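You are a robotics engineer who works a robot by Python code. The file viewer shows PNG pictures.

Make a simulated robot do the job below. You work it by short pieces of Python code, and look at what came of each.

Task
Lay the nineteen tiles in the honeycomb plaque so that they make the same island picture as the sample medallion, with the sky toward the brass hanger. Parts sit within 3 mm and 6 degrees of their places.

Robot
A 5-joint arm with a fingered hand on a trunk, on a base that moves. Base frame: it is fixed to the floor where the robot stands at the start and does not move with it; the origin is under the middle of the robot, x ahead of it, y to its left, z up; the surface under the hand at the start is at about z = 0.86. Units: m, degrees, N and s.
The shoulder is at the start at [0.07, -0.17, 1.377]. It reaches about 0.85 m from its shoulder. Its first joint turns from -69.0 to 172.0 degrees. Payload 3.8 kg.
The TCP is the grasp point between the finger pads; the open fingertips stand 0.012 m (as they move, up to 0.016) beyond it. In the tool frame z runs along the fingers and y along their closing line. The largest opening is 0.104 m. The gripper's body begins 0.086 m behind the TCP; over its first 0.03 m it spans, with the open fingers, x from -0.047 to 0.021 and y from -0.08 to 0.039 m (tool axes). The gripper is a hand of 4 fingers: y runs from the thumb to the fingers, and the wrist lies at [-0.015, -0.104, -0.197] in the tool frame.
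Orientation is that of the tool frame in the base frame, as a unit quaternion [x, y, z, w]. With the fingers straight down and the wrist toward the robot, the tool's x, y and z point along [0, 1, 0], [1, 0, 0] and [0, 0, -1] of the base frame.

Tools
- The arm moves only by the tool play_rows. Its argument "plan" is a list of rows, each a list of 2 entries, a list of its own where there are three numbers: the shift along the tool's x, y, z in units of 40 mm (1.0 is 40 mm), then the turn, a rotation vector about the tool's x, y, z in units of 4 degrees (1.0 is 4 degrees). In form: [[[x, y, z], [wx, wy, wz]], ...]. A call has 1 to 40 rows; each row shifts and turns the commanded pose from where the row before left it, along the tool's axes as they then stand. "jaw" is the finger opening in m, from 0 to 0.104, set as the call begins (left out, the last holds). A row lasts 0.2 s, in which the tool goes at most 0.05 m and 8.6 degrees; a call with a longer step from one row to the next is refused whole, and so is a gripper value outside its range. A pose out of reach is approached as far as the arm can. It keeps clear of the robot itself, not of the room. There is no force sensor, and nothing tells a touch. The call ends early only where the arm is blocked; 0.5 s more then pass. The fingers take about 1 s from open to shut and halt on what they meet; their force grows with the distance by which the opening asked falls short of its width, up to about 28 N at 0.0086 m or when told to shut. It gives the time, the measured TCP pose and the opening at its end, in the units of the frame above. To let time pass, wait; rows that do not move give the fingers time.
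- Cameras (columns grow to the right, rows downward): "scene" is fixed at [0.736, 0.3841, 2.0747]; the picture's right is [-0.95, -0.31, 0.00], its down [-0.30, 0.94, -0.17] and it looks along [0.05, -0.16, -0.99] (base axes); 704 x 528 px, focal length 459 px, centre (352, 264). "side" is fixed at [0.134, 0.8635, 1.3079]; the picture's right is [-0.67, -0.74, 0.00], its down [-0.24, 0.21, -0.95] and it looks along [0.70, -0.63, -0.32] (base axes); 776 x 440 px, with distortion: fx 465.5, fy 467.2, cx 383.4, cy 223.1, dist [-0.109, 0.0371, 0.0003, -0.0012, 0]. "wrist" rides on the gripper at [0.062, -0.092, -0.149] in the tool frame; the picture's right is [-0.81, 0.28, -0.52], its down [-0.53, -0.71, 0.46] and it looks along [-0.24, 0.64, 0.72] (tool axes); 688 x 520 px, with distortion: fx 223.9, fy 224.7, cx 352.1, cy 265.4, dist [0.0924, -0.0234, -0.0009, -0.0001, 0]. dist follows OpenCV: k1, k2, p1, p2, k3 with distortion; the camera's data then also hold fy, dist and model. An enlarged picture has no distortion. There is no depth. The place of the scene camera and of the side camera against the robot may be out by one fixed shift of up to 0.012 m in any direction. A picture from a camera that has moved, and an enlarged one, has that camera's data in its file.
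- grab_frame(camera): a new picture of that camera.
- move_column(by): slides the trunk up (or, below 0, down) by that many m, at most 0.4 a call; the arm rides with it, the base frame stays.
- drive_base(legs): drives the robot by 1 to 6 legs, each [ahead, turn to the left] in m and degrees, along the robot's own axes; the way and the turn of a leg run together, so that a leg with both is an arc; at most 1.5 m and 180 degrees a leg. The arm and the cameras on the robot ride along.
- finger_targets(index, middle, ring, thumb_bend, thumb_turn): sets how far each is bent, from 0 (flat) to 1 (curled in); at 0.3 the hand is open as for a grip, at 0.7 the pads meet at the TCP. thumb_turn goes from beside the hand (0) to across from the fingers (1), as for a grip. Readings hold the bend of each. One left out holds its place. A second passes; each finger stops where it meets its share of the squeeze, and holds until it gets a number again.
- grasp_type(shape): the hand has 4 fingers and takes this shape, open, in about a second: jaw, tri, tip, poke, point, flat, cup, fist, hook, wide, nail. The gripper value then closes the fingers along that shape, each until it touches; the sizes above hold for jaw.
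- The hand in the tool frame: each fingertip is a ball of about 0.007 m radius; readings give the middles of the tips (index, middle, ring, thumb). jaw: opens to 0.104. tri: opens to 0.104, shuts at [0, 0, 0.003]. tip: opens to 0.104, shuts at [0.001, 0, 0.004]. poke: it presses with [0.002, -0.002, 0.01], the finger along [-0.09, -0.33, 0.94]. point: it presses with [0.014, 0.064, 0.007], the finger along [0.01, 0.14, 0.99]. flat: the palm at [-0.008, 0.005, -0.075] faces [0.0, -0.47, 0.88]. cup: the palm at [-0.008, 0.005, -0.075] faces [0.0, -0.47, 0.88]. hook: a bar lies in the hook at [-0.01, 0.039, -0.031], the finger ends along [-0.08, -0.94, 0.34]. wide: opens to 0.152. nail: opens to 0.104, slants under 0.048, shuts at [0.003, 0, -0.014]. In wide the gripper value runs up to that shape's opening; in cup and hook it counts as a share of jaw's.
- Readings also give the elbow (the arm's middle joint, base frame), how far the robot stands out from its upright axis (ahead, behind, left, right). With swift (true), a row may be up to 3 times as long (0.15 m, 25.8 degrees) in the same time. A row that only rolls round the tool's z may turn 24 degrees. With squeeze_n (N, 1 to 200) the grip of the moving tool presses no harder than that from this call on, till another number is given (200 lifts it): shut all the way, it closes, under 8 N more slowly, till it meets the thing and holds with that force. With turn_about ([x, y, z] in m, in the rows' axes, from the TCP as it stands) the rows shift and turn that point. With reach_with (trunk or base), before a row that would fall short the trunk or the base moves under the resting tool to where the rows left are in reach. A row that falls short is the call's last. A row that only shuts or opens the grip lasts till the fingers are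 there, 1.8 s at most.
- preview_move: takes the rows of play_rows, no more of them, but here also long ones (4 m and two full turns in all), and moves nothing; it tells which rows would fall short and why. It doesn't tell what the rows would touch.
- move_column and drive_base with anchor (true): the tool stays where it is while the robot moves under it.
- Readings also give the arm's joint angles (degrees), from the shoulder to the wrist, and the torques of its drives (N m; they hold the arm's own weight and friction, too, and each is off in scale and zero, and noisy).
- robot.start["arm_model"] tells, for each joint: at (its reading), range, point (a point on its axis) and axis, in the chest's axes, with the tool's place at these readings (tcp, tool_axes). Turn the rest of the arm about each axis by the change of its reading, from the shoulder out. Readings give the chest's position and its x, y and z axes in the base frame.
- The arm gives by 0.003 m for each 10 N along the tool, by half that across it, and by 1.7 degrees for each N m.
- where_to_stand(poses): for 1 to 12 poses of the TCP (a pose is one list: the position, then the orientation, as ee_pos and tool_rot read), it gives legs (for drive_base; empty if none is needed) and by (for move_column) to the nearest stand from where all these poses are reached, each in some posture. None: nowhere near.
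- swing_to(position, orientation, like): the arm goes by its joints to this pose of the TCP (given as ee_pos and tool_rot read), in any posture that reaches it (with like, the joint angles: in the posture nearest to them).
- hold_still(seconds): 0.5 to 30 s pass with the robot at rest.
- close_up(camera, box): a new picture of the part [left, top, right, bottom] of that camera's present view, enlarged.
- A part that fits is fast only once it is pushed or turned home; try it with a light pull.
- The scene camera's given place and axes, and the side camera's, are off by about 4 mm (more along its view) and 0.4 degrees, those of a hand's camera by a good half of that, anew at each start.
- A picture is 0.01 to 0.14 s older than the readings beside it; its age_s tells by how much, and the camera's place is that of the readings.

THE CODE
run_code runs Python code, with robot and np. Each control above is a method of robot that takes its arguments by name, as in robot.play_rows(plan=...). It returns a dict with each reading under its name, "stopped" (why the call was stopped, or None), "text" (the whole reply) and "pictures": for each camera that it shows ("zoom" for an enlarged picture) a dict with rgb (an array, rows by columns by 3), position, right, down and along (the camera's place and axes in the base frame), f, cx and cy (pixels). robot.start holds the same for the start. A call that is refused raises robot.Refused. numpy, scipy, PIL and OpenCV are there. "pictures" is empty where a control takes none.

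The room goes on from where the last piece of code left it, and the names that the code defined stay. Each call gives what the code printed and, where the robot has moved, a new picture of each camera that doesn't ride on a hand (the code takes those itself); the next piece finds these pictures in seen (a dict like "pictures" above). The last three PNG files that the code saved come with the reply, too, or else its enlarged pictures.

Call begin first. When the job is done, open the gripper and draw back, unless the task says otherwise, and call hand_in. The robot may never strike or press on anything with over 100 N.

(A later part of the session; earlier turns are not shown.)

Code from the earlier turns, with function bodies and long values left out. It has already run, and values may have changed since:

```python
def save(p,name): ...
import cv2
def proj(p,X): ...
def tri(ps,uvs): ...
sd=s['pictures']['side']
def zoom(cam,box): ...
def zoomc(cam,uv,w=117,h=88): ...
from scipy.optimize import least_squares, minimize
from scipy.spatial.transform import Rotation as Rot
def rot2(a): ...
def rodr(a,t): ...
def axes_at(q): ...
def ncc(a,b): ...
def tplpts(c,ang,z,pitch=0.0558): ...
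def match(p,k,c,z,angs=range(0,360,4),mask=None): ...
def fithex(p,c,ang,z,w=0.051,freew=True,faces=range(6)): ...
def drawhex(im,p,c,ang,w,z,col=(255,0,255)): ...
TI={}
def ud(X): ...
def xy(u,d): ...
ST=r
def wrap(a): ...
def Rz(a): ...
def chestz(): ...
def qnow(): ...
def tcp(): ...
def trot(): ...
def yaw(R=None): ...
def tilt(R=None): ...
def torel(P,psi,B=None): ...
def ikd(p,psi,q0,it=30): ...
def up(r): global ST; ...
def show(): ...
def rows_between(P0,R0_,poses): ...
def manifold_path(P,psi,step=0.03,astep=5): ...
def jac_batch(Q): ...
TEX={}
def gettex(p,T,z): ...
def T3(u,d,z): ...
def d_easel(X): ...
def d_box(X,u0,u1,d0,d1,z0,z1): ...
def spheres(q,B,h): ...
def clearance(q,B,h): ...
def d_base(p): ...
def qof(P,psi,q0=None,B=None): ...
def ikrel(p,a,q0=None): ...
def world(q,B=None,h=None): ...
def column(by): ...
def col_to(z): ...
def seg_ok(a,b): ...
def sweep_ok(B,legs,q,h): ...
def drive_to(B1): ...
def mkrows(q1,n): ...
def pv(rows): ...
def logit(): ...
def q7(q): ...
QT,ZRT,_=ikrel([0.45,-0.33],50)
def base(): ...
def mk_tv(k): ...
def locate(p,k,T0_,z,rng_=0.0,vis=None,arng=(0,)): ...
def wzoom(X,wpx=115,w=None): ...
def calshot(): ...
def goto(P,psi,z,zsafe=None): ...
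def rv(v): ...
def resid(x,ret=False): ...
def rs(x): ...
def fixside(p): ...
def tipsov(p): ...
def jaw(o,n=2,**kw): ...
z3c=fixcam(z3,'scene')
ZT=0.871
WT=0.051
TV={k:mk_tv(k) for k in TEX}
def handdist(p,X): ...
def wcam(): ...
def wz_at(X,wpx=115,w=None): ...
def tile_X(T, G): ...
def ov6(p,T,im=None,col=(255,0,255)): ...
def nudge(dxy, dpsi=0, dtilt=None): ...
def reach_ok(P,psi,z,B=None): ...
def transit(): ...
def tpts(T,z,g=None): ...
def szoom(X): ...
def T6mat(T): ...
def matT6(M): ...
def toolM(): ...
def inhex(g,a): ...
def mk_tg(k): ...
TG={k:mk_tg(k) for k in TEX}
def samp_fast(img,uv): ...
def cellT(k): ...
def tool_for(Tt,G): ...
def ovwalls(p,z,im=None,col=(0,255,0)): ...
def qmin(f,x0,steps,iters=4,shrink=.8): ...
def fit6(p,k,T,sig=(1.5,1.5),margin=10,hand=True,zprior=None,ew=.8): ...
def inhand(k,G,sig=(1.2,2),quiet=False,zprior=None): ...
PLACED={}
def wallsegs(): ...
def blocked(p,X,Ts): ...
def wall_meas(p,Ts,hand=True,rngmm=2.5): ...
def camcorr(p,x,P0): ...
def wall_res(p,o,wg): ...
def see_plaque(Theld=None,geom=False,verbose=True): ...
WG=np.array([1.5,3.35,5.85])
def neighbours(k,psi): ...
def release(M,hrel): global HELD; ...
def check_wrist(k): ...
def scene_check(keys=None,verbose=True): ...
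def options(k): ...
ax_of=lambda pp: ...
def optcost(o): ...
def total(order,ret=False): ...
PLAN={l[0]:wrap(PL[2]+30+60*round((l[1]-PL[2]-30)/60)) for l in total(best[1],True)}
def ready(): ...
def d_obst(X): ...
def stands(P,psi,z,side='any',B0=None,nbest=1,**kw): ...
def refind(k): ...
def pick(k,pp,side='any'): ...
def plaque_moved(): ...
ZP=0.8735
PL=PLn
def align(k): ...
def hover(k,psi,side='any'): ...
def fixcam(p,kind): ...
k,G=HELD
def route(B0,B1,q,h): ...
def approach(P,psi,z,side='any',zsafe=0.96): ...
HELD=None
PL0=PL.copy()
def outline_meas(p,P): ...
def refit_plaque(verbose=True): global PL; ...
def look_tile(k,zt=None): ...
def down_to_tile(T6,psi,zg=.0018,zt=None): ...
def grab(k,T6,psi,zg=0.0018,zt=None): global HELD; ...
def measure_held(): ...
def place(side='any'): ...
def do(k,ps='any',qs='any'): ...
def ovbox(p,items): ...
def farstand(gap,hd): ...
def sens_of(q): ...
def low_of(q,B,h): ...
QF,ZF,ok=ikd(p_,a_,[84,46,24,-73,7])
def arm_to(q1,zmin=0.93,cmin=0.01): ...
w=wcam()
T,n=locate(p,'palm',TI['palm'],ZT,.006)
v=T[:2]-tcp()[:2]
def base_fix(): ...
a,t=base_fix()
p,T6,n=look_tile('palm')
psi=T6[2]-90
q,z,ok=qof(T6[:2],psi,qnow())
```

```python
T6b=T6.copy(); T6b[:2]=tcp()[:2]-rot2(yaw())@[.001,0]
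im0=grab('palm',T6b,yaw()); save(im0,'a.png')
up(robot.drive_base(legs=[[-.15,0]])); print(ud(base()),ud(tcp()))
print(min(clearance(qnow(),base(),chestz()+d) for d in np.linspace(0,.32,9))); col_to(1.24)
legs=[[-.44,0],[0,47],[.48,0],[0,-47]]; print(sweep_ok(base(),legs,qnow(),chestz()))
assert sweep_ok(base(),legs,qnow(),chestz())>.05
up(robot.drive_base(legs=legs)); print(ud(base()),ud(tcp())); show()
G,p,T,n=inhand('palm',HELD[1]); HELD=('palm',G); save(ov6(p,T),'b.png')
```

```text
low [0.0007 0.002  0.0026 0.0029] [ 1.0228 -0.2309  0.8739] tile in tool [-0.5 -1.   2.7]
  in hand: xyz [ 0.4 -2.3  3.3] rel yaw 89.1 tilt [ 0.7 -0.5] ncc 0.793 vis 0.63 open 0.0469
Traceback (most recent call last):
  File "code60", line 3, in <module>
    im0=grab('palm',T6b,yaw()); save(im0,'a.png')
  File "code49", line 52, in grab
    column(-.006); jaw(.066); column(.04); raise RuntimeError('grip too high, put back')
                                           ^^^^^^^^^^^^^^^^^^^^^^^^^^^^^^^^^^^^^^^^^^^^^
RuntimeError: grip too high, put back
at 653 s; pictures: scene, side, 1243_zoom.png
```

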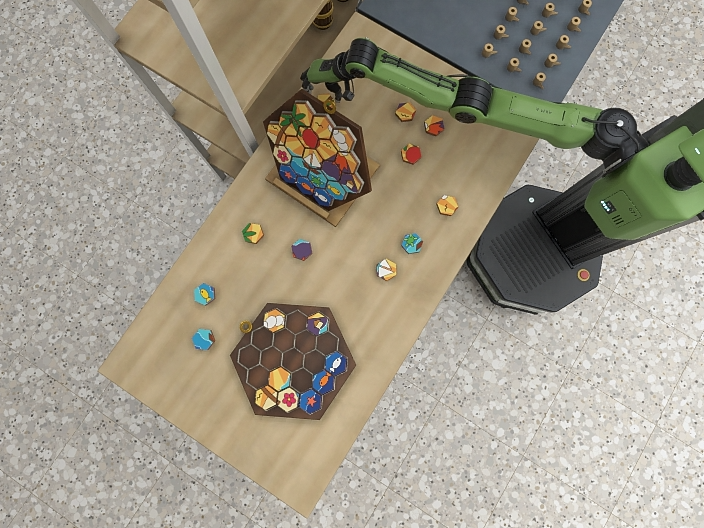

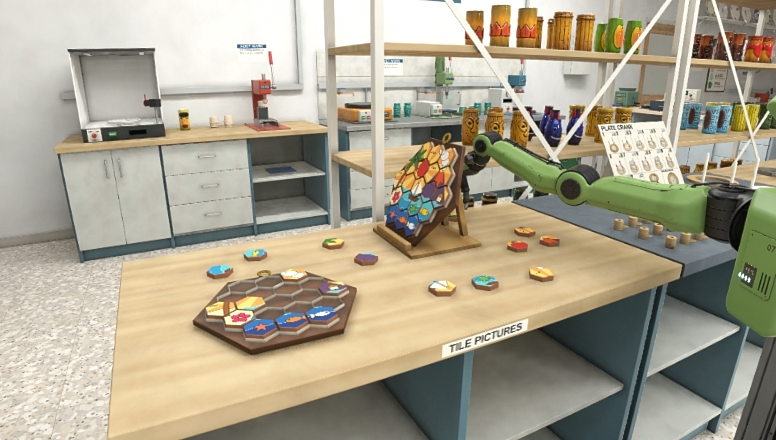

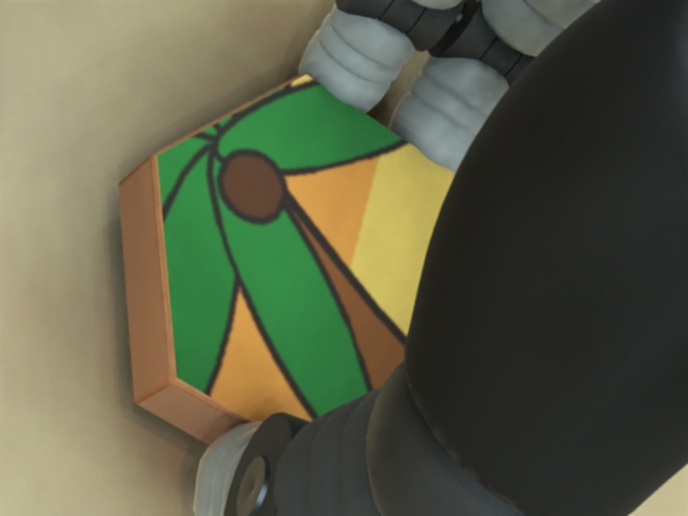

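```python
def down_to_tile(T6,psi,zg=.0015,zt=None):
    zt=ZT if zt is None else zt
    dpsi=wrap(psi-yaw()); d=T6[:2]+rot2(psi)@[.001,0]-tcp()[:2]
    if np.linalg.norm(d)>0.0012 or abs(dpsi)>1: nudge(d,dpsi)
    column(zt+zg+.005-tcp()[2]); zs=[tcp()[2]]; column(zt+zg-tcp()[2]); zs.append(tcp()[2]); tot=0
    while tcp()[2]-zt-zg>.0006 and tot<.003:
        b=min(.0015,tcp()[2]-zt-zg); column(-b); tot+=b; zs.append(tcp()[2])
    G=np.linalg.inv(toolM())@T6mat(T6); print('  low',(np.array(zs)-zt).round(4),'tile in tool',(G[:3,3]*1000).round(1),ST['joint torques']); return G
grab.__defaults__=(0.0015,None)
p,T6,n=look_tile('palm')
T6b=T6.copy(); assert np.linalg.norm(T6[:2]-tcp()[:2])<.0035; T6b[:2]=tcp()[:2]-rot2(yaw())@[.001,0]
im0=grab('palm',T6b,yaw()); save(im0,'a.png')
up(robot.drive_base(legs=[[-.15,0]])); print(ud(base()),ud(tcp()))
print(min(clearance(qnow(),base(),chestz()+d) for d in np.linspace(0,.32,9))); col_to(1.24)
G,p,T,n=inhand('palm',HELD[1]); HELD=('palm',G); assert n>.6 and G[2,3]<.0035
legs=[[-.44,0],[0,47],[.48,0],[0,-47]]; print(sweep_ok(base(),legs,qnow(),chestz()))
assert sweep_ok(base(),legs,qnow(),chestz())>.05
up(robot.drive_base(legs=legs)); print(ud(base()),ud(tcp())); show()
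G,p,T,n=inhand('palm',HELD[1]); HELD=('palm',G); save(ov6(p,T),'b.png')
```

```text
palm hover: tile-map [-3.2 -0.4 -1.  -0.2] [ 0.  -0.1] ncc 0.804 vis 0.64 tool err [-3.   1.2] tilt [0. 0.]
  low [0.0085 0.0019] tile in tool [-0.6 -0.5  2.1] [14.84, 1.18, -0.49, 5.39, 0.02, 0.68, 0.01]
  in hand: xyz [ 0.1 -2.   2.6] rel yaw 88.9 tilt [-0.8 -0.8] ncc 0.791 vis 0.62 open 0.0466
  in hand: xyz [ 0.3 -2.6  1.8] rel yaw 89.0 tilt [-0.7 -0.1] ncc 0.796 vis 0.61 open 0.0463
[-0.30865587 -0.36532261] [-0.10611596  0.50560724]
0.06620171749292769
  in hand: xyz [ 0.8 -2.9  1.6] rel yaw 89.0 tilt [-1.4  0.1] ncc 0.796 vis 0.62 open 0.0462
0.09119268671634191
[-0.23741282 -0.7316328 ] [-0.05613532  0.14335045]
t 674.8 tcp [ 0.5831 -0.2088  1.2395] yaw -5.5 tilt [-0.2  0. ] q [ 83.4  46.2  25.9 -74.5   8. ] h 1.360 B [-0.3094     -0.1652     46.85988857] open 0.0455
  in hand: xyz [ 0.7 -2.2  1.7] rel yaw 88.0 tilt [ 0.6 -0.4] ncc 0.796 vis 0.62 open 0.0455
at 675 s; pictures: scene, side, a.png, b.png
```

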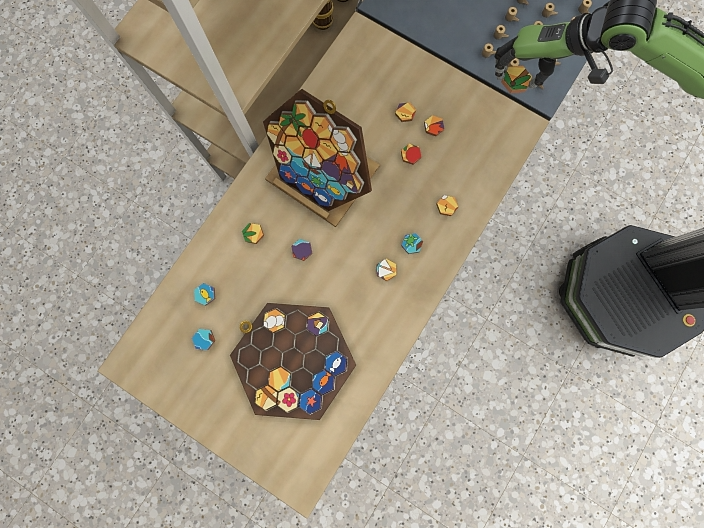

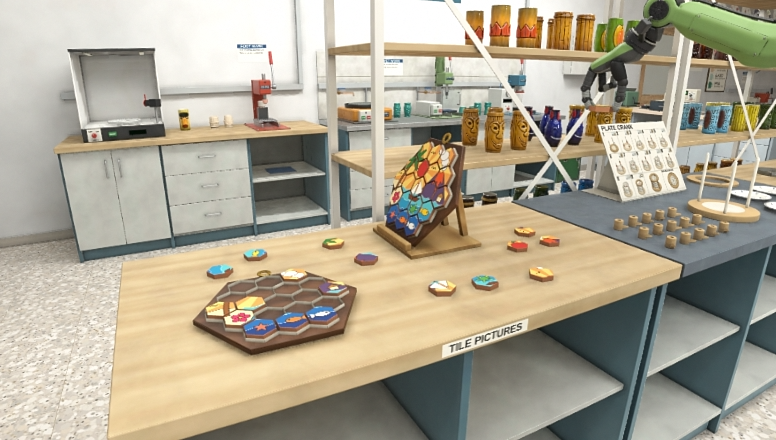

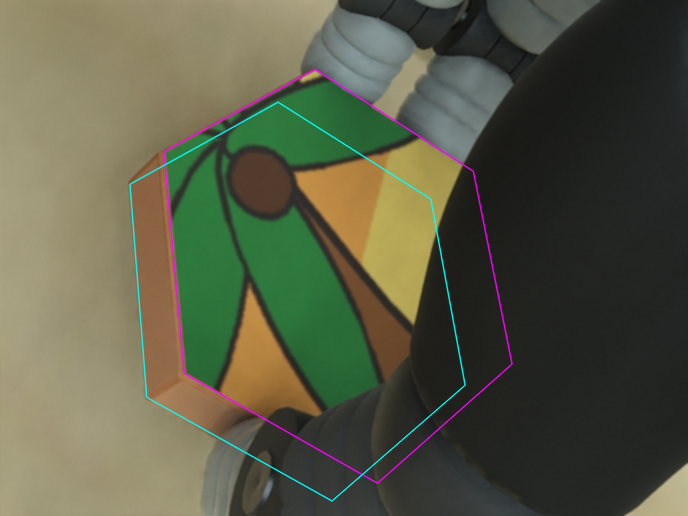

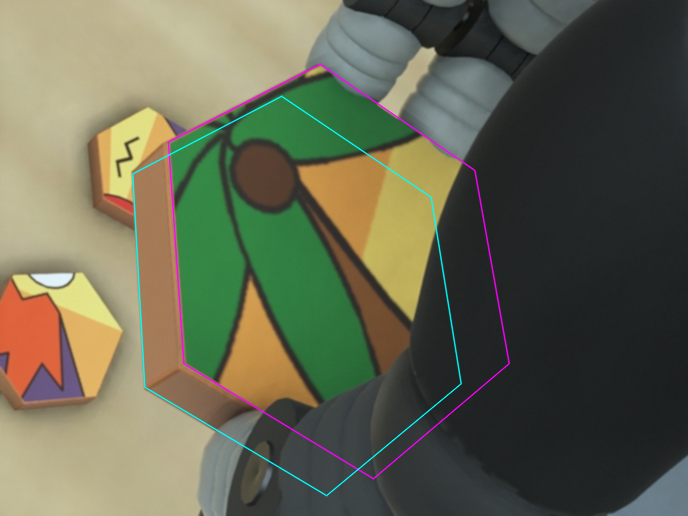

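```python
def put_down():
    global HELD
    k,G=HELD; col_to(.89); column(ZT+G[2,3]+.0008-tcp()[2])
    if tcp()[2]>ZT+G[2,3]+.0018: column(-.001)
    T=matT6(toolM()@G); print('  put',tcp()); jaw(.062,3); HELD=None; column(.04); TI[k]=T[:3]; p,T6,n=look_tile(k); TI[k]=T6[:3]; return ov6(p,T6)
save(put_down(),'a.png'); column(.6)
for t in (.8,.6,.4,.2,0): arm_to(QT+(QF-QT)*t,cmin=.06)
show(); refind('palm'); p=szoom(np.r_[TI['palm'][:2],ZT]); c2,a2,w2,e=fithex(p,TI['palm'],TI['palm'][2],ZT,w=.0509,freew=False); print(c2-TI['palm'][:2],a2-TI['palm'][2])
TI['palm']=np.r_[c2,a2]; TEX['palm']=gettex(p,TI['palm'],ZT); TV['palm']=mk_tv('palm'); TG['palm']=mk_tg('palm')
im=TEX['palm'].copy(); V=np.array([rot2(90+60*j)@[WT/np.sqrt(3),0] for j in range(6)])/0.00025+127.5
cv2.polylines(im,[(V*16).astype(np.int32)],True,(255,0,255),1,cv2.LINE_AA,4); save(cv2.resize(im,None,fx=2,fy=2),'b.png')
for k in TI:
    if k not in PLACED: print(k,round(refind(k),3)); options(k)
```

```text
put [ 0.5838 -0.2095  0.8728]
palm hover: tile-map [0.4 1.2 1.  0.3] [-0.  -0.3] ncc 0.802 vis 0.64 tool err [-2.4  1.1] tilt [0. 0.]
t 697.1 tcp [ 0.239  -0.0642  1.1699] yaw 97.0 tilt [0. 0.] q [-46.  120.8 105.7  16.9  81.6] h 1.486 B [-0.3094     -0.1651     46.85988857] open 0.0636
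[ 0.00009073 -0.00030071] -0.502775909983967
birdR 0.987
birdR    -102 |   13 --  F10|   73 --  F9 |  133 --  F17| -167 --  B17| -107 F12 B11|  -47 F10 L10
volc 0.989
volc      -14 |   13 F10 F10|   73 F9  F9 |  133 F18 F16| -167 --  -- | -107 --  B11|  -47 F17 L10
sun 0.988
sun       105 |   13 --  F10|   73 F17 F9 |  133 --  F17| -167 F9  B15| -107 --  B11|  -47 --  L9 
birdT 0.984
birdT     -23 |   13 F9  F10|   73 F8  F10|  133 F10 -- | -167 --  B16| -107 --  B9 |  -47 F10 L9 
turtle 0.988
turtle   -164 |   13 --  F10|   73 --  F9 |  133 --  F10| -167 F10 -- | -107 F9  L13|  -47 F9  F16
sail 0.983
sail      174 |   13 --  F10|   73 --  F9 |  133 F16 F12| -167 F9  B16| -107 F9  L12|  -47 F9  L9 
purple 0.993
purple   -136 |   13 --  F10|   73 --  F9 |  133 B10 F12| -167 --  -- | -107 F10 L14|  -47 F19 L10
leaf 0.995
leaf       96 |   13 B9  F10|   73 B10 F10|  133 --  -- | -167 --  B14| -107 --  B9 |  -47 B13 L9 
yfish 0.991
yfish     -71 |   13 --  F10|   73 --  F9 |  133 B13 F10| -167 B9  -- | -107 B9  L16|  -47 L12 F16
sea 0.995
sea        92 |   13 B9  F10|   73 L9  F9 |  133 L10 F10| -167 --  B17| -107 --  L12|  -47 B10 F16
palm 0.993
palm     -100 |   13 F8  F10|   73 F16 F9 |  133 --  F17| -167 --  B14| -107 F10 L10|  -47 F9  L9
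at 697 s; pictures: scene, side, a.png, b.png
```

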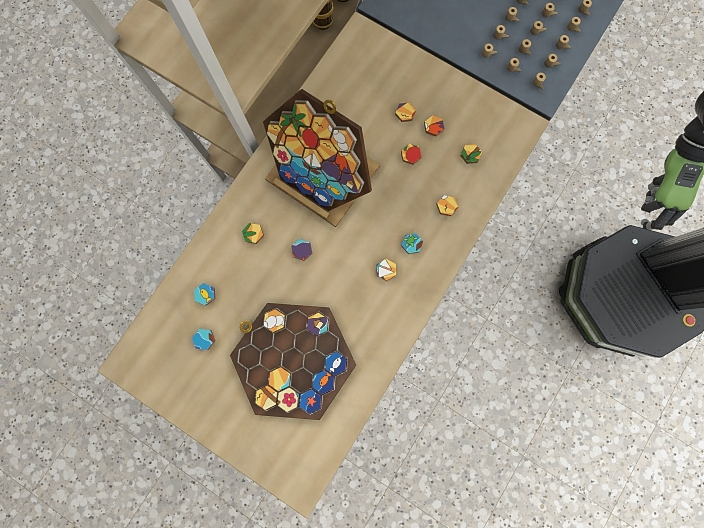

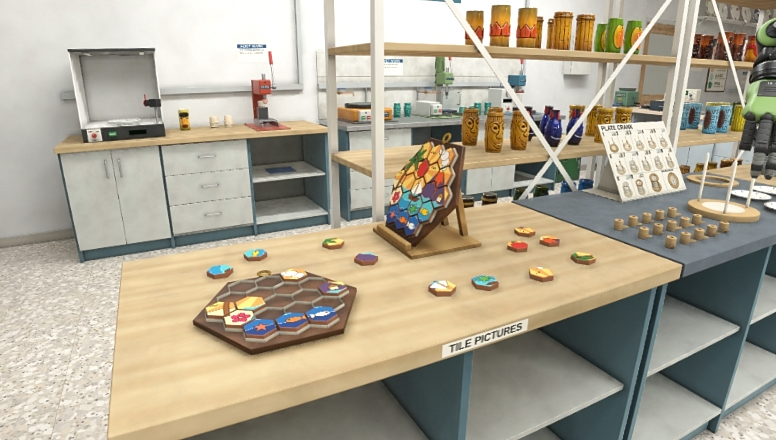

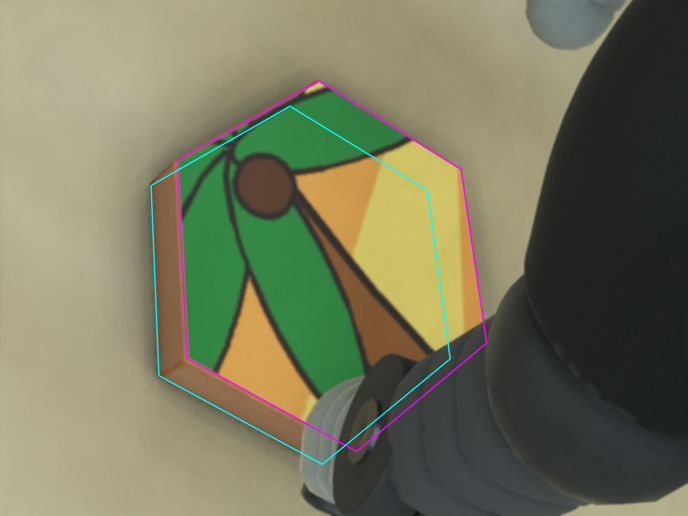

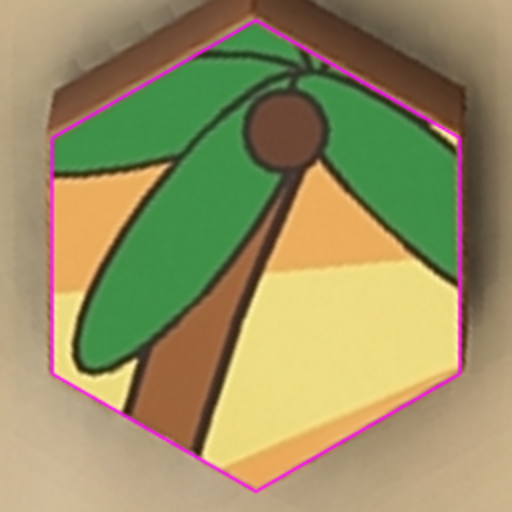

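```python
PLAN['palm']=wrap(PLAN['palm']-180)
ims=[do('palm','front')]; save(np.vstack(ims),'a.png'); print(ud(base()),ready())
ims.append(do('purple')); save(np.vstack(ims),'a.png'); print(ud(base()),ready())
```

```text
== palm -107
drove; err [3. 2.] -0.4
palm hover: tile-map [-0.8  0.8  0.2  0.1] [-0.  -0.1] ncc 0.854 vis 0.67 tool err [-0.5  1.4] tilt [-0.2  0.1]
  low [0.0062 0.    ] tile in tool [-2.  -1.9 -0.1] [12.45, 6.87, -0.73, -2.8, 0.01, -0.59, 0.11]
  in hand: xyz [-0.3 -1.3  0.8] rel yaw 89.9 tilt [ 0.3 -0.3] ncc 0.835 vis 0.58 open 0.0472
  in hand: xyz [ 0.  -1.6  0.4] rel yaw 90.2 tilt [-0.5 -0.2] ncc 0.835 vis 0.58 open 0.0472
drove; err [-0.  2.] 0.1
  neighbours [False, False]
  err [-3.2 -3.   0.3] tcp above floor 36.0 bottom 22.8 tilt [ 0.  -0.5] G [-1.3 -1.1  1.3] ncc 0.85 corr [-1.5 -1.7  0.9]
  err [-0.4  0.6  0.2] tcp above floor 24.5 bottom 11.0 tilt [ 0.1 -0.3] G [-1.4 -0.9  1.5] ncc 0.85 corr [-2.8 -0.9 -0.5]
  down [0.9478 0.5437 0.8912] dtorque [-1.4  1.1  0.4  0.1 -0.  -0.   0. ]
  palm laid: off [-0.2  0.2  0.3  0.1] tilt [-0.1  0.1] ncc 0.87
[1.34362231 0.77217503] ['purple', 'sun']
== purple 133
drove; err [ 0. -0.] 0.1
purple hover: tile-map [ 1.5  2.4 -0.1  0.6] [-0.3  0.2] ncc 0.925 vis 0.66 tool err [1.5 1.9] tilt [0.  0.1]
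  low [0.0069 0.0015] tile in tool [-0.9 -1.7  0.9] [8.75, 11.48, -0.4, -2.79, 0.07, -0.18, 0.04]
  in hand: xyz [ 0.4 -1.   1.2] rel yaw -149.4 tilt [-0.3 -2.8] ncc 0.906 vis 0.61 open 0.0467
  in hand: xyz [-0.2 -0.2  2.6] rel yaw -149.9 tilt [-0.7 -2.4] ncc 0.909 vis 0.60 open 0.047
drove; err [ 5. -4.] 0.4
  neighbours [False, False]
  err [-1.5 -0.6  0.3] tcp above floor 35.6 bottom 22.7 tilt [-2.  2.] G [-0.8 -1.5  0.9] ncc 0.91 corr [-1.4  0.1  0.2]
  err [-0.1  0.4  0.4] tcp above floor 24.4 bottom 10.9 tilt [-1.6  2.2] G [-0.9 -1.1  1.5] ncc 0.90 corr [-1.9 -0.8 -0.7]
  down [0.8596 0.4243 0.8901] dtorque [ 0.4  0.8  0.3  0.2  0.  -0.1 -0. ]
  purple laid: off [ 1.  -1.3  0.6  3. ] tilt [-1.6  1. ] ncc 0.91
[ 0.51456577 -0.37972199] ['sun', 'turtle', 'volc']
at 846 s; pictures: scene, side, a.png
```

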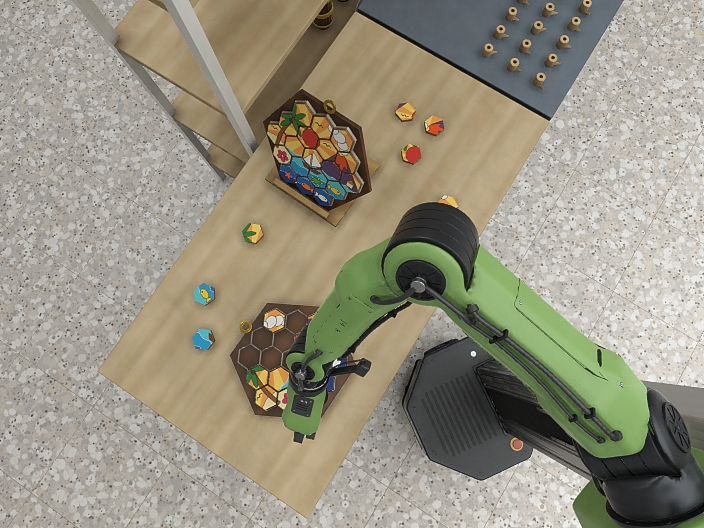

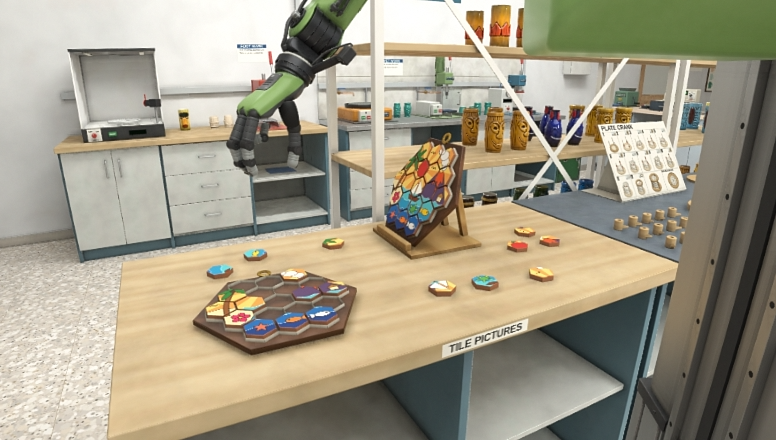

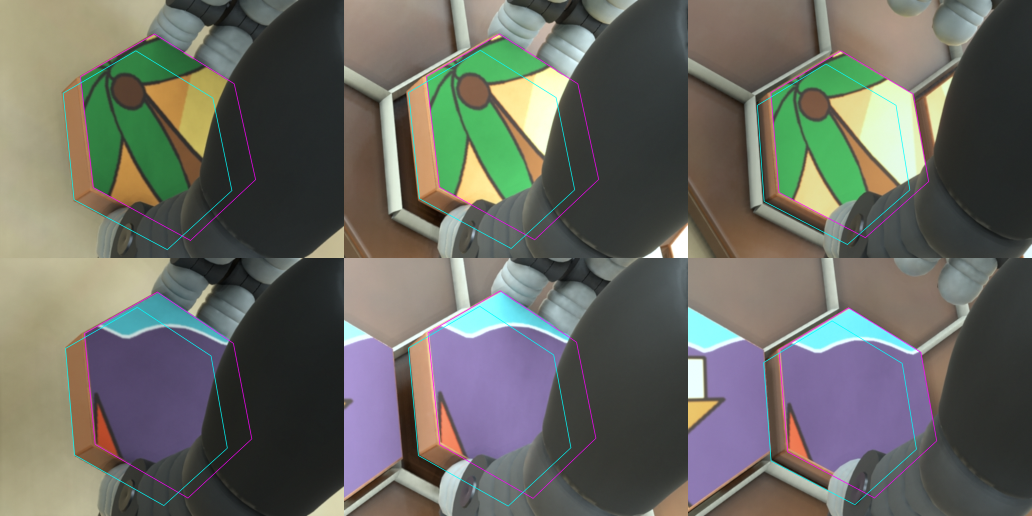

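```python
def side_check(keys=None):
    for k in keys or PLACED:
        X=np.r_[PLACED[k][:2],ZP+.012]; p=fixside(zoomc('side',proj(fixside(sd),X)[0],130,74)); q=szoom(X)
        T1,n1=locate(p,k,PLACED[k],X[2],.003); T2,n2=locate(q,k,PLACED[k],X[2],.0016)
        if n1>.85 and n2>.93:
            Y,e=tri([p,q],[proj(p,np.r_[T1[:2],X[2]])[0],proj(q,np.r_[T2[:2],X[2]])[0]]); C=cellT(k)
            print(f'{k:7s} off',((Y-np.r_[C[:2],X[2]])*1000).round(1),'turn %.1f'%wrap(T2[2]-C[2]),'ncc %.2f %.2f'%(n1,n2))
        else: print(k,'not seen',round(n1,2),round(n2,2))
refind('sun'); psi=PLAN['sun']-wrap(PL[2]-TI['sun'][2]); o=stands(TI['sun'],psi,.873,'front',base()); drive_to(o[0][1])
refit_plaque(); side_check()
save(fixside(zoom('side',[250,265,380,339])),'a.png'); save(fixcam(zoom('scene',[220,290,370,430]),'scene'),'b.png')
```

```text
drove; err [2. 4.] -0.1
  plaque vs start [-0.41 -0.83 -0.2 ] n 110 res 0.15 True
rays    off [ 0.3  0.7 -0.5] turn 0.4 ncc 0.98 1.00
wfish   off [ 1.3  0.  -0.6] turn -0.0 ncc 0.98 0.99
flower  off [ 1.2  1.  -0.6] turn -0.1 ncc 0.98 0.99
cloud   off [ 1.1  0.9 -0.5] turn 0.4 ncc 0.93 0.98
hut     off [ 0.5  0.9 -0.4] turn 0.3 ncc 0.97 0.99
ofish   off [ 0.9 -0.3 -0.6] turn 0.3 ncc 0.99 0.99
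trunk   off [ 0.9  0.2 -0.6] turn 1.3 ncc 0.97 0.99
star    off [ 0.9  0.7 -0.7] turn 0.2 ncc 0.98 0.99
palm    off [ 0.6  0.3 -0.5] turn 0.0 ncc 0.98 0.99
purple  off [ 0.5  0.8 -0.6] turn 0.1 ncc 0.97 0.99
at 853 s; pictures: scene, side, a.png, b.png
```

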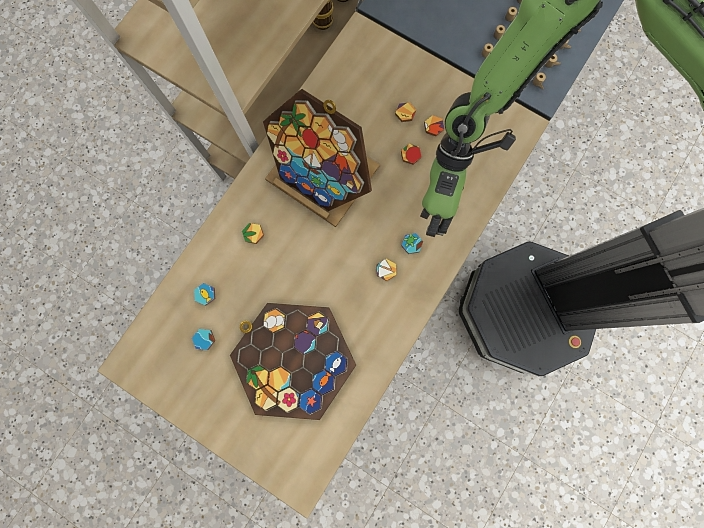

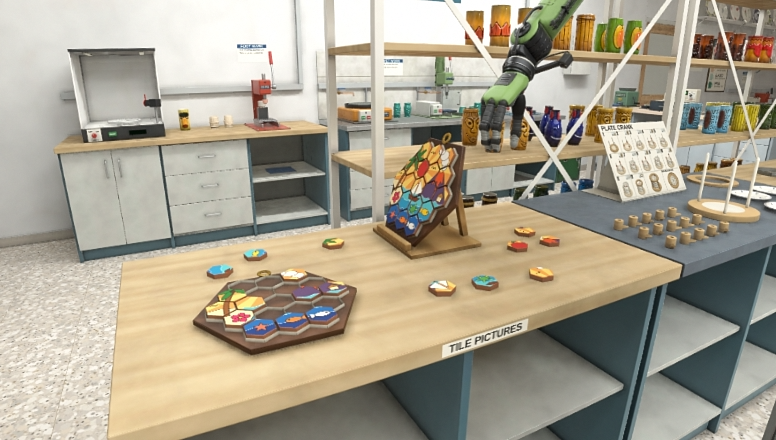

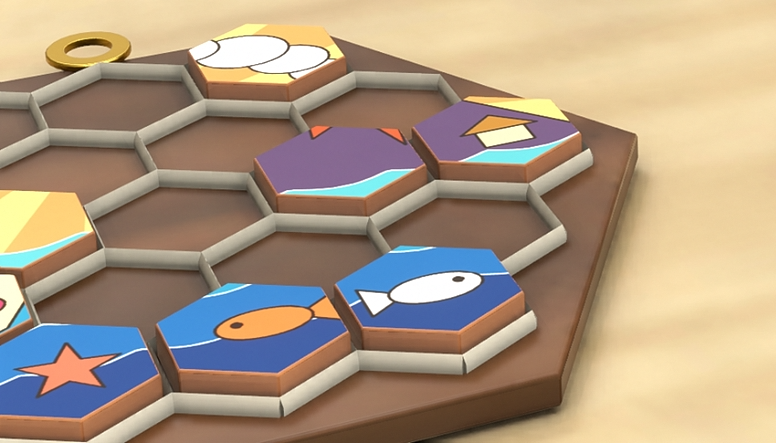

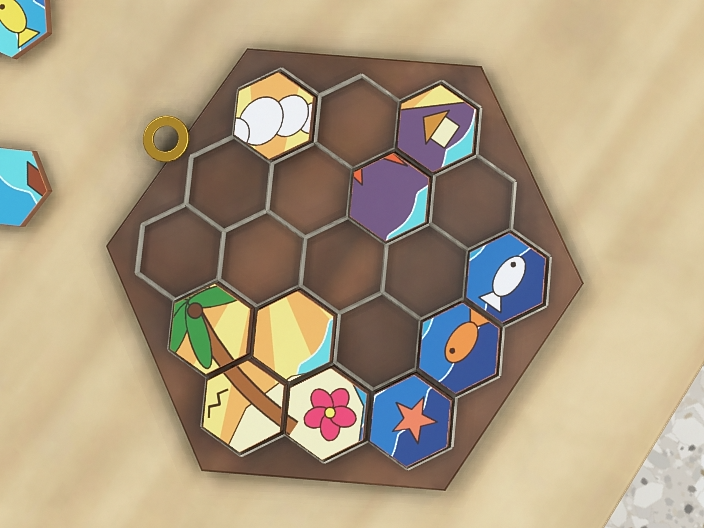

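```python
ZP=0.873
def wallfit_scene(p,Ts):
    x=np.zeros(6); P0=np.r_[PL[:2],ZP]
    for it in range(2):
        o=wall_meas(camcorr(p,x,P0),Ts,hand=False,rngmm=2.0)
        so=least_squares(lambda v:wall_res(camcorr(p,np.r_[v[:2],0,0,0,v[2]],P0),o,WG),x[[0,1,5]],loss='soft_l1',f_scale=.3); x[[0,1,5]]=so.x
    return -so.x,len(o)
pn=fixcam(zoom('scene',[220,290,370,430]),'scene'); print('now',wallfit_scene(pn,[np.r_[v,ZP+.012] for v in PLACED.values()]))
PLs=PL.copy(); PL=PL0.copy(); b0=wallfit_scene(z3c,[]); print('start',b0); PL=PLs
# move the model by the bias found on the empty plaque, keeping the outline reference in step
PL0=PL0+np.r_[b0[0][:2]*.001,b0[0][2],0]; O0=outline_meas(z3c,PL0); PL=PL+np.r_[b0[0][:2]*.001,b0[0][2],0]
refit_plaque(); scene_check()
ims=[do('sun','front')]; save(np.vstack(ims),'a.png'); print(ud(base()),ready())
```

```text
now (array([0.57694877, 0.32436052, 0.02389493]), 84)
start (array([0.47471859, 0.18893711, 0.00411045]), 288)
  plaque vs start [-0.37 -0.78 -0.18] n 110 res 0.13 True
  scene rays [-0.3  0.4  0.4] 0.996
  scene wfish [ 0.7 -0.3 -0.1] 0.994
  scene flower [ 0.7  0.7 -0.2] 0.99
  scene cloud [0.6 0.5 0.4] 0.982
  scene hut [-0.1  0.6  0.2] 0.991
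  scene ofish [ 0.3 -0.7  0.3] 0.995
  scene trunk [ 0.3 -0.2  1.2] 0.991
  scene star [0.4 0.4 0.2] 0.993
  scene palm [ 0.  -0.1 -0. ] 0.994
  scene purple [-0.   0.5  0.1] 0.993
== sun -167
sun hover: tile-map [ 0.   0.5 -0.   0.6] [ 0.3 -0.3] ncc 0.840 vis 0.66 tool err [-0.3  0.5] tilt [0. 0.]
  low [0.0057 0.0008] tile in tool [ 0.3 -1.7  0.2] [6.99, 10.11, -0.98, -2.12, 0.02, 0.2, 0.08]
  in hand: xyz [-1.2 -0.9  1.6] rel yaw 149.4 tilt [1.5 0.9] ncc 0.822 vis 0.57 open 0.0473
  in hand: xyz [-1.  -1.1  1.5] rel yaw 149.6 tilt [1.  1.5] ncc 0.823 vis 0.57 open 0.0473
Traceback (most recent call last):
  File "code50", line 15, in do
    im=place(qs); transit()
  File "code50", line 7, in place
    else: approach(P,psi,0.909,side)
          ~~~~~~~~^^^^^^^^^^^^^^^^^^
  File "code45", line 27, in approach
    drive_to(a[1])
    ~~~~~~~~^^^^^^
  File "code15", line 80, in drive_to
    B1=np.array(B1,float); rt=route(base(),B1,qnow(),chestz()); assert rt,'no route'
                                                                       ^^
AssertionError: no route
at 870 s; pictures: scene, side, 1532_zoom.png, 1533_zoom.png, 1534_zoom.png
```

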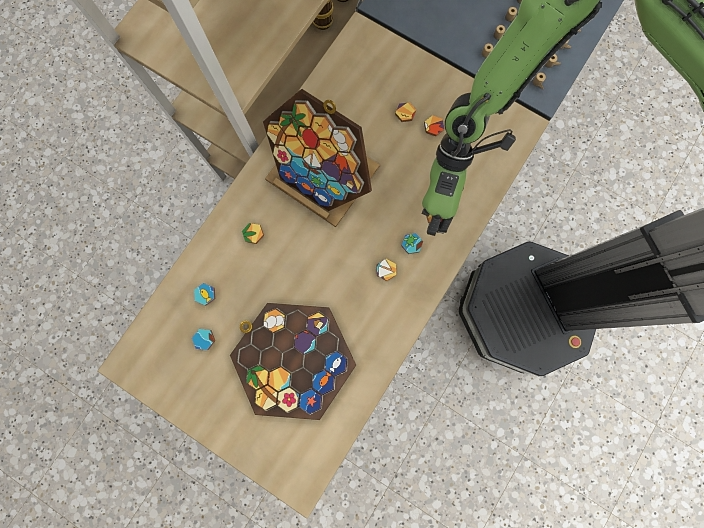

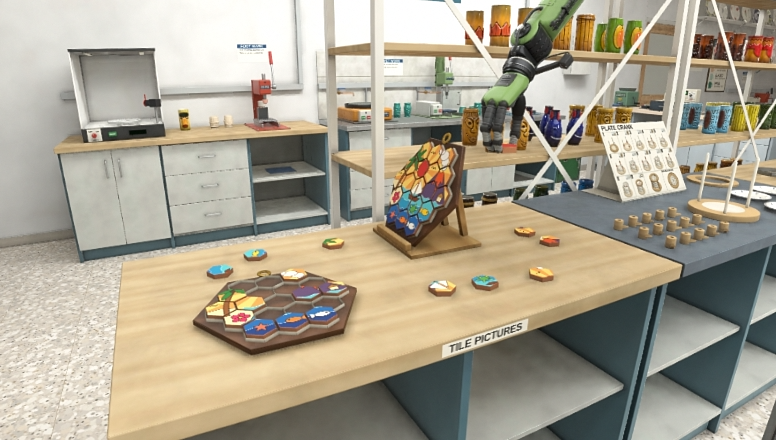

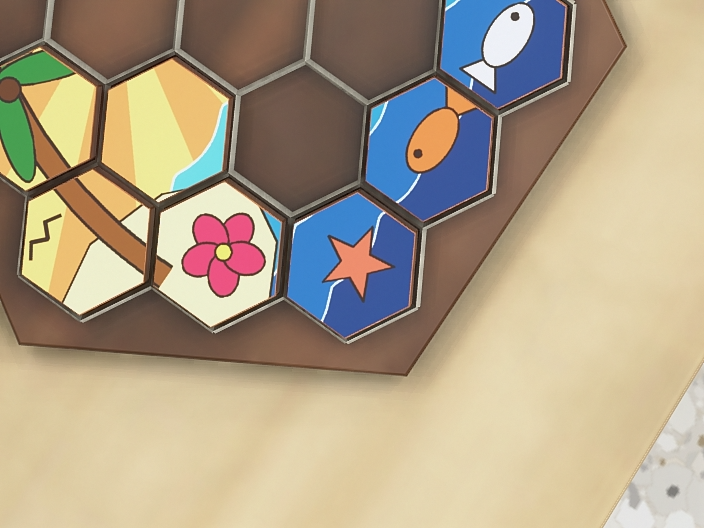

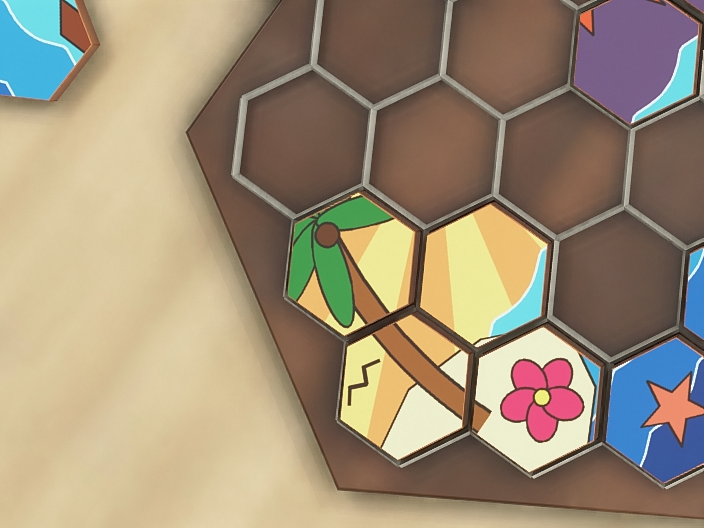

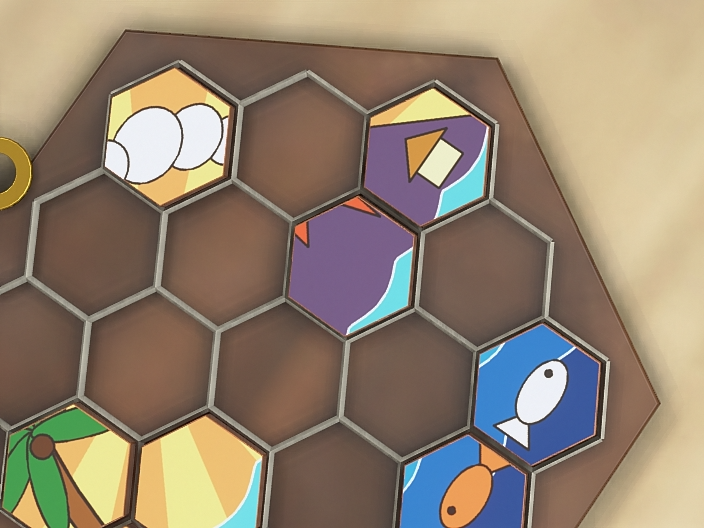

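```python
k,G=HELD; P,psi=tool_for(cellT(k),G); o=stands(P,psi,.909,'any',None,nbest=200); print(len(o))
for a in o[::12]: print(round(a[0],2),ud(a[1]).round(3),a[1][2].round(),a[2].round(2),'transit clr %.3f'%clearance(QT,a[1],1.486))
for spot in ((.02,.10),(.2,.05),(-.06,.12)):
    print(spot,[(ps,round(o[0][0],2)) for ps in (-40,-30,-20,-10,140,150,160,170) for o in [stands(xy(*spot),ps,.873,'front')] if o])
```

```text
200
1.47 [0.803 1.106] -96.0 [ -0.02  -0.81  -0.45 -70.39 -56.94  64.83  28.48  22.74 124.89] transit clr -0.025
1.51 [0.815 1.106] -93.0 [ -0.05  -0.81  -0.45 -73.44 -56.92  63.14  24.48  25.23 125.99] transit clr -0.025
1.55 [0.83 1.1 ] -91.0 [ -0.06  -0.8   -0.46 -75.28 -56.77  61.98  24.97  23.78 126.51] transit clr -0.016
1.57 [0.808 1.103] -91.0 [ -0.08  -0.8   -0.45 -75.21 -55.13  60.4   19.81  28.19 124.32] transit clr -0.038
1.58 [0.814 1.077] -98.0 [  0.03  -0.78  -0.49 -68.15 -55.76  64.69  39.97  11.86 122.32] transit clr -0.004
1.59 [0.834 1.085] -94.0 [ -0.02  -0.79  -0.48 -72.96 -56.33  62.77  33.19  16.49 125.  ] transit clr -0.004
1.6 [0.823 1.105] -88.0 [ -0.11  -0.8   -0.44 -78.1  -55.92  59.65  16.21  30.76 126.53] transit clr -0.032
1.61 [0.806 1.05 ] -106.0 [  0.12  -0.74  -0.5  -60.48 -56.65  69.92  55.87   0.24 120.91] transit clr 0.027
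1.62 [0.834 1.096] -88.0 [ -0.09  -0.8   -0.46 -78.03 -55.53  59.34  20.67  26.14 126.02] transit clr -0.021
1.63 [0.8  1.07] -100.0 [  0.03  -0.77  -0.5  -66.56 -54.32  63.83  41.49  10.54 119.57] transit clr -0.010
1.63 [0.817 1.094] -90.0 [ -0.09  -0.79  -0.47 -76.79 -53.95  58.52  20.03  26.58 123.5 ] transit clr -0.035
1.64 [0.813 1.056] -103.0 [  0.09  -0.76  -0.51 -63.58 -56.04  67.43  51.08   3.21 121.01] transit clr 0.017
1.65 [0.832 1.088] -90.0 [ -0.08  -0.79  -0.48 -76.87 -54.6   59.06  24.1   22.8  124.35] transit clr -0.020
1.66 [0.839 1.088] -89.0 [ -0.08  -0.79  -0.47 -77.81 -54.95  58.92  23.78  22.83 125.2 ] transit clr -0.015
1.67 [0.83  1.093] -87.0 [ -0.11  -0.79  -0.46 -79.27 -54.29  57.6   17.51  28.04 125.03] transit clr -0.028
1.68 [0.846 1.104] -85.0 [ -0.14  -0.8   -0.43 -81.95 -56.87  58.44  12.19  33.44 129.3 ] transit clr -0.019
1.68 [0.826 1.088] -89.0 [ -0.1   -0.79  -0.47 -77.89 -53.53  57.62  20.58  25.25 123.49] transit clr -0.029
(0.02, 0.1) [(-40, np.float64(1.31)), (-30, np.float64(1.04)), (-20, np.float64(1.0)), (-10, np.float64(0.97)), (140, np.float64(0.86)), (150, np.float64(0.9)), (160, np.float64(0.97)), (170, np.float64(1.13))]
(0.2, 0.05) [(-40, np.float64(1.22)), (-30, np.float64(1.02)), (-20, np.float64(0.98)), (-10, np.float64(0.96)), (140, np.float64(0.85)), (150, np.float64(0.86)), (160, np.float64(0.9)), (170, np.float64(0.96))]
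(-0.06, 0.12) [(-40, np.float64(1.35)), (-30, np.float64(1.07)), (-20, np.float64(1.01)), (-10, np.float64(0.98)), (140, np.float64(0.88)), (150, np.float64(0.93)), (160, np.float64(1.01)), (170, np.float64(1.25))]
at 870 s; pictures: none, as the robot has not moved
```

```python
approach(xy(-.03,.10),-25,.915,'front'); save(put_down(),'b.png'); transit()
PLAN['sun']=wrap(PLAN['sun']+180)
ims=[do('sun','front','front')]; save(np.vstack(ims),'a.png'); print(ud(base()),ready())
```

```text
drove; err [ 4. -0.] -0.5
  put [ 0.5491 -0.1725  0.874 ]
sun hover: tile-map [-1.7  1.1 -0.1 -0.3] [0.2 0.3] ncc 0.838 vis 0.60 tool err [-2.3 -0. ] tilt [-0.2  0.1]
== sun 13
drove; err [-3. -5.] 0.0
sun hover: tile-map [2.6 0.8 0.1 0.4] [-0. -0.] ncc 0.858 vis 0.61 tool err [2.5 0.1] tilt [ 0.4 -0. ]
  low [0.0072 0.0017] tile in tool [ 0.6 -1.2  1.3] [12.73, 5.67, -0.8, -1.95, 0.03, 0.35, -0.02]
  in hand: xyz [ 0.5 -2.7 -0.2] rel yaw -30.4 tilt [-0.2 -0.4] ncc 0.844 vis 0.59 open 0.0464
  in hand: xyz [ 0.7 -3.  -0.6] rel yaw -30.2 tilt [-0.6 -0. ] ncc 0.843 vis 0.59 open 0.0464
drove; err [-0. -1.] 0.6
  neighbours [False, False]
  err [ 0.7 -1.6 -0.4] tcp above floor 35.4 bottom 23.2 tilt [0.4 0.2] G [ 0.2 -2.5  0.2] ncc 0.85 corr [ 0.5 -1.4  0.4]
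  err [-0.6  0.8  0. ] tcp above floor 25.4 bottom 13.3 tilt [-0.   0.3] G [ 0.3 -2.5  0.1] ncc 0.85 corr [-0.3 -1.  -0.3]
  err [0.5 0.6 0.2] tcp above floor 24.8 bottom 12.7 tilt [0.2 0.1] G [ 0.3 -2.5  0.1] ncc 0.84 corr [ 0.2 -1.3 -1.2]
  err [-1.1  0.3 -0.5] tcp above floor 24.1 bottom 13.8 tilt [0.3 0.7] G [ 0.8 -3.6 -1.7] ncc 0.84 corr [ 0.2 -0.8  0.1]
  err [-0.8 -0.   0.1] tcp above floor 25.8 bottom 15.2 tilt [0.3 0.6] G [ 0.7 -3.5 -1.5] ncc 0.84 corr [ 0.8 -1.4  0.6]
  down [0.932  0.4889 0.8907] dtorque [ 0.2  0.4 -0.4  0.4 -0.  -0.1  0. ]
  sun laid: off [-0.7  0.3 -0.5  2.3] tilt [0.1 0.8] ncc 0.86
[ 0.76655853 -0.41380877] ['turtle', 'leaf', 'sail', 'volc']
at 957 s; pictures: scene, side, b.png, a.png
```

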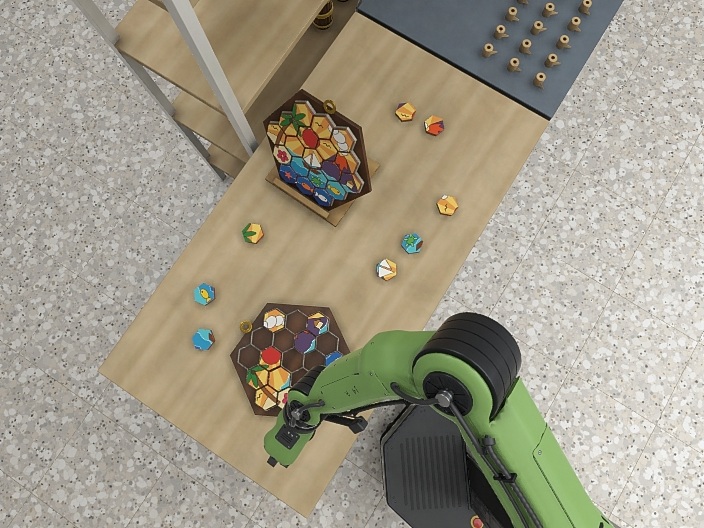

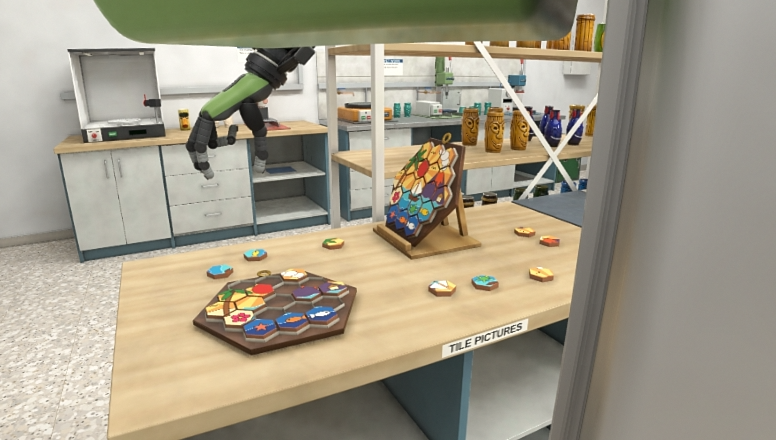

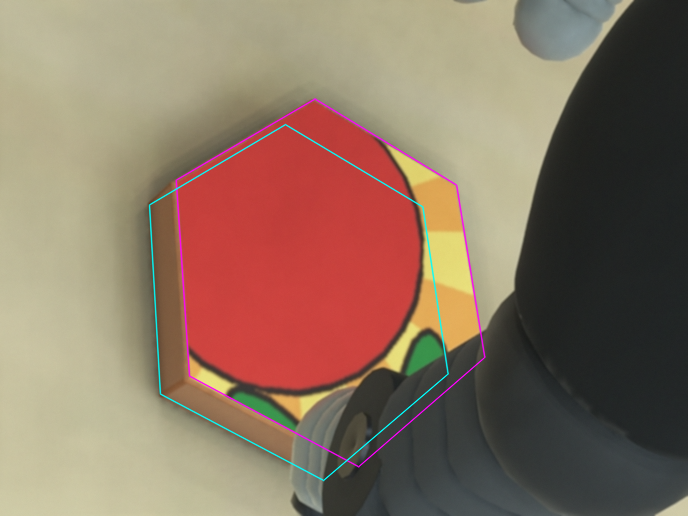

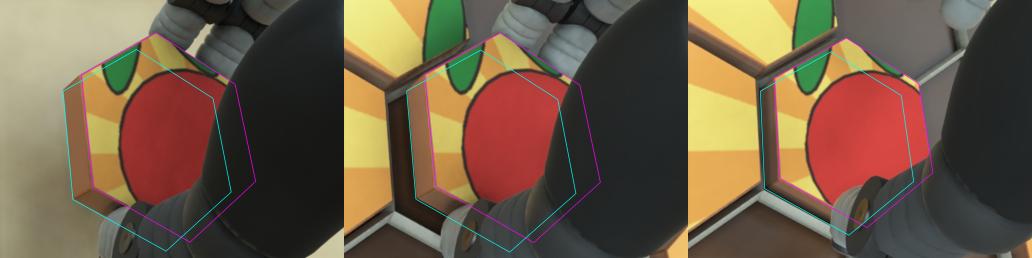

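```python
ims=[do('turtle','front')]; save(np.vstack(ims),'a.png'); print(ud(base()),ready())
side_check(['sun','turtle'])
ims.append(do('leaf')); save(np.vstack(ims),'a.png'); print(ud(base()),ready())
```

```text
== turtle -107
drove; err [4. 4.] 0.1
turtle hover: tile-map [-0.3  0.9  0.2  0.5] [ 0.2 -0.2] ncc 0.903 vis 0.67 tool err [0.1 1. ] tilt [-0.1  0. ]
  low [0.0073 0.001 ] tile in tool [ 0.3 -0.2  0.5] [6.91, 9.37, -0.54, -2.01, 0.0, 0.21, 0.04]
  in hand: xyz [-1.6 -0.8  0.9] rel yaw 89.8 tilt [0.5 0.5] ncc 0.889 vis 0.55 open 0.0471
  in hand: xyz [-1.6 -0.7  1. ] rel yaw 90.0 tilt [0.5 0.2] ncc 0.890 vis 0.55 open 0.0471
drove; err [-6. -3.] 0.7
  neighbours [False, False]
  err [-2.9 -2.3  0. ] tcp above floor 35.8 bottom 23.1 tilt [ 0.3 -0.9] G [-2.6 -0.6  0.7] ncc 0.89 corr [-1.  -3.3 -1.3]
  err [ 0.7  0.1 -0.4] tcp above floor 23.8 bottom 11.9 tilt [ 0.4 -1.6] G [-2.1 -1.  -0. ] ncc 0.88 corr [-1.3 -2.1 -0.6]
  err [ 0.4 -0.1 -0.4] tcp above floor 24.4 bottom 12.3 tilt [ 0.4 -1.6] G [-2.1 -1.   0. ] ncc 0.88 corr [-1.2 -2.  -0.4]
  down [0.823  0.462  0.8905] dtorque [-0.2 -0.2  0.2 -0.2  0.  -0.1  0.1]
  turtle laid: off [ 0.6  0.1 -0.1  1.1] tilt [-0.2 -0.7] ncc 0.90
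[1.35380145 0.58310236] ['leaf', 'sail', 'yfish', 'volc']
sun     off [ 0.6  0.2 -0.1] turn -0.3 ncc 0.96 0.99
turtle  off [ 0.2 -0.2 -0.1] turn -0.3 ncc 0.97 0.99
== leaf 73
drove; err [ 9. -6.] -0.9
leaf hover: tile-map [-1.1  1.8 -0.  -0.3] [-0.   0.1] ncc 0.857 vis 0.68 tool err [0.3 1.7] tilt [0.3 0. ]
  low [0.0072 0.0008] tile in tool [ 0.1 -1.4  1.1] [12.66, 6.67, -0.55, -2.73, 0.01, 0.34, 0.04]
  in hand: xyz [-1.4  0.8  1.8] rel yaw -90.4 tilt [ 0.3 -0.6] ncc 0.828 vis 0.56 open 0.0474
  in hand: xyz [-1.1  0.4  1. ] rel yaw -90.3 tilt [ 0.7 -0.5] ncc 0.830 vis 0.56 open 0.0474
drove; err [ 3. -5.] 0.5
  neighbours [False, False]
  err [-0.5 -2.4 -0.1] tcp above floor 36.2 bottom 25.8 tilt [-0.7  3.1] G [-2.5 -1.2 -1.6] ncc 0.81 corr [-1.2 -1.2 -0.7]
  err [-0.4  0.1  0. ] tcp above floor 23.9 bottom 13.4 tilt [-0.6  3.1] G [-2.5 -1.1 -1.5] ncc 0.81 corr [-0.2 -0.8  0.2]
  down [0.9817 0.5033 0.8904] dtorque [ 0.7  1.5  0.2 -0.2 -0.  -0.2  0. ]
  leaf laid: off [ 0.8  0.7  0.2 -0.6] tilt [ 0.6 -0.2] ncc 0.85
[ 0.68288294 -0.38669187] ['birdT', 'sail', 'yfish', 'volc']
at 1123 s; pictures: scene, side, a.png
```

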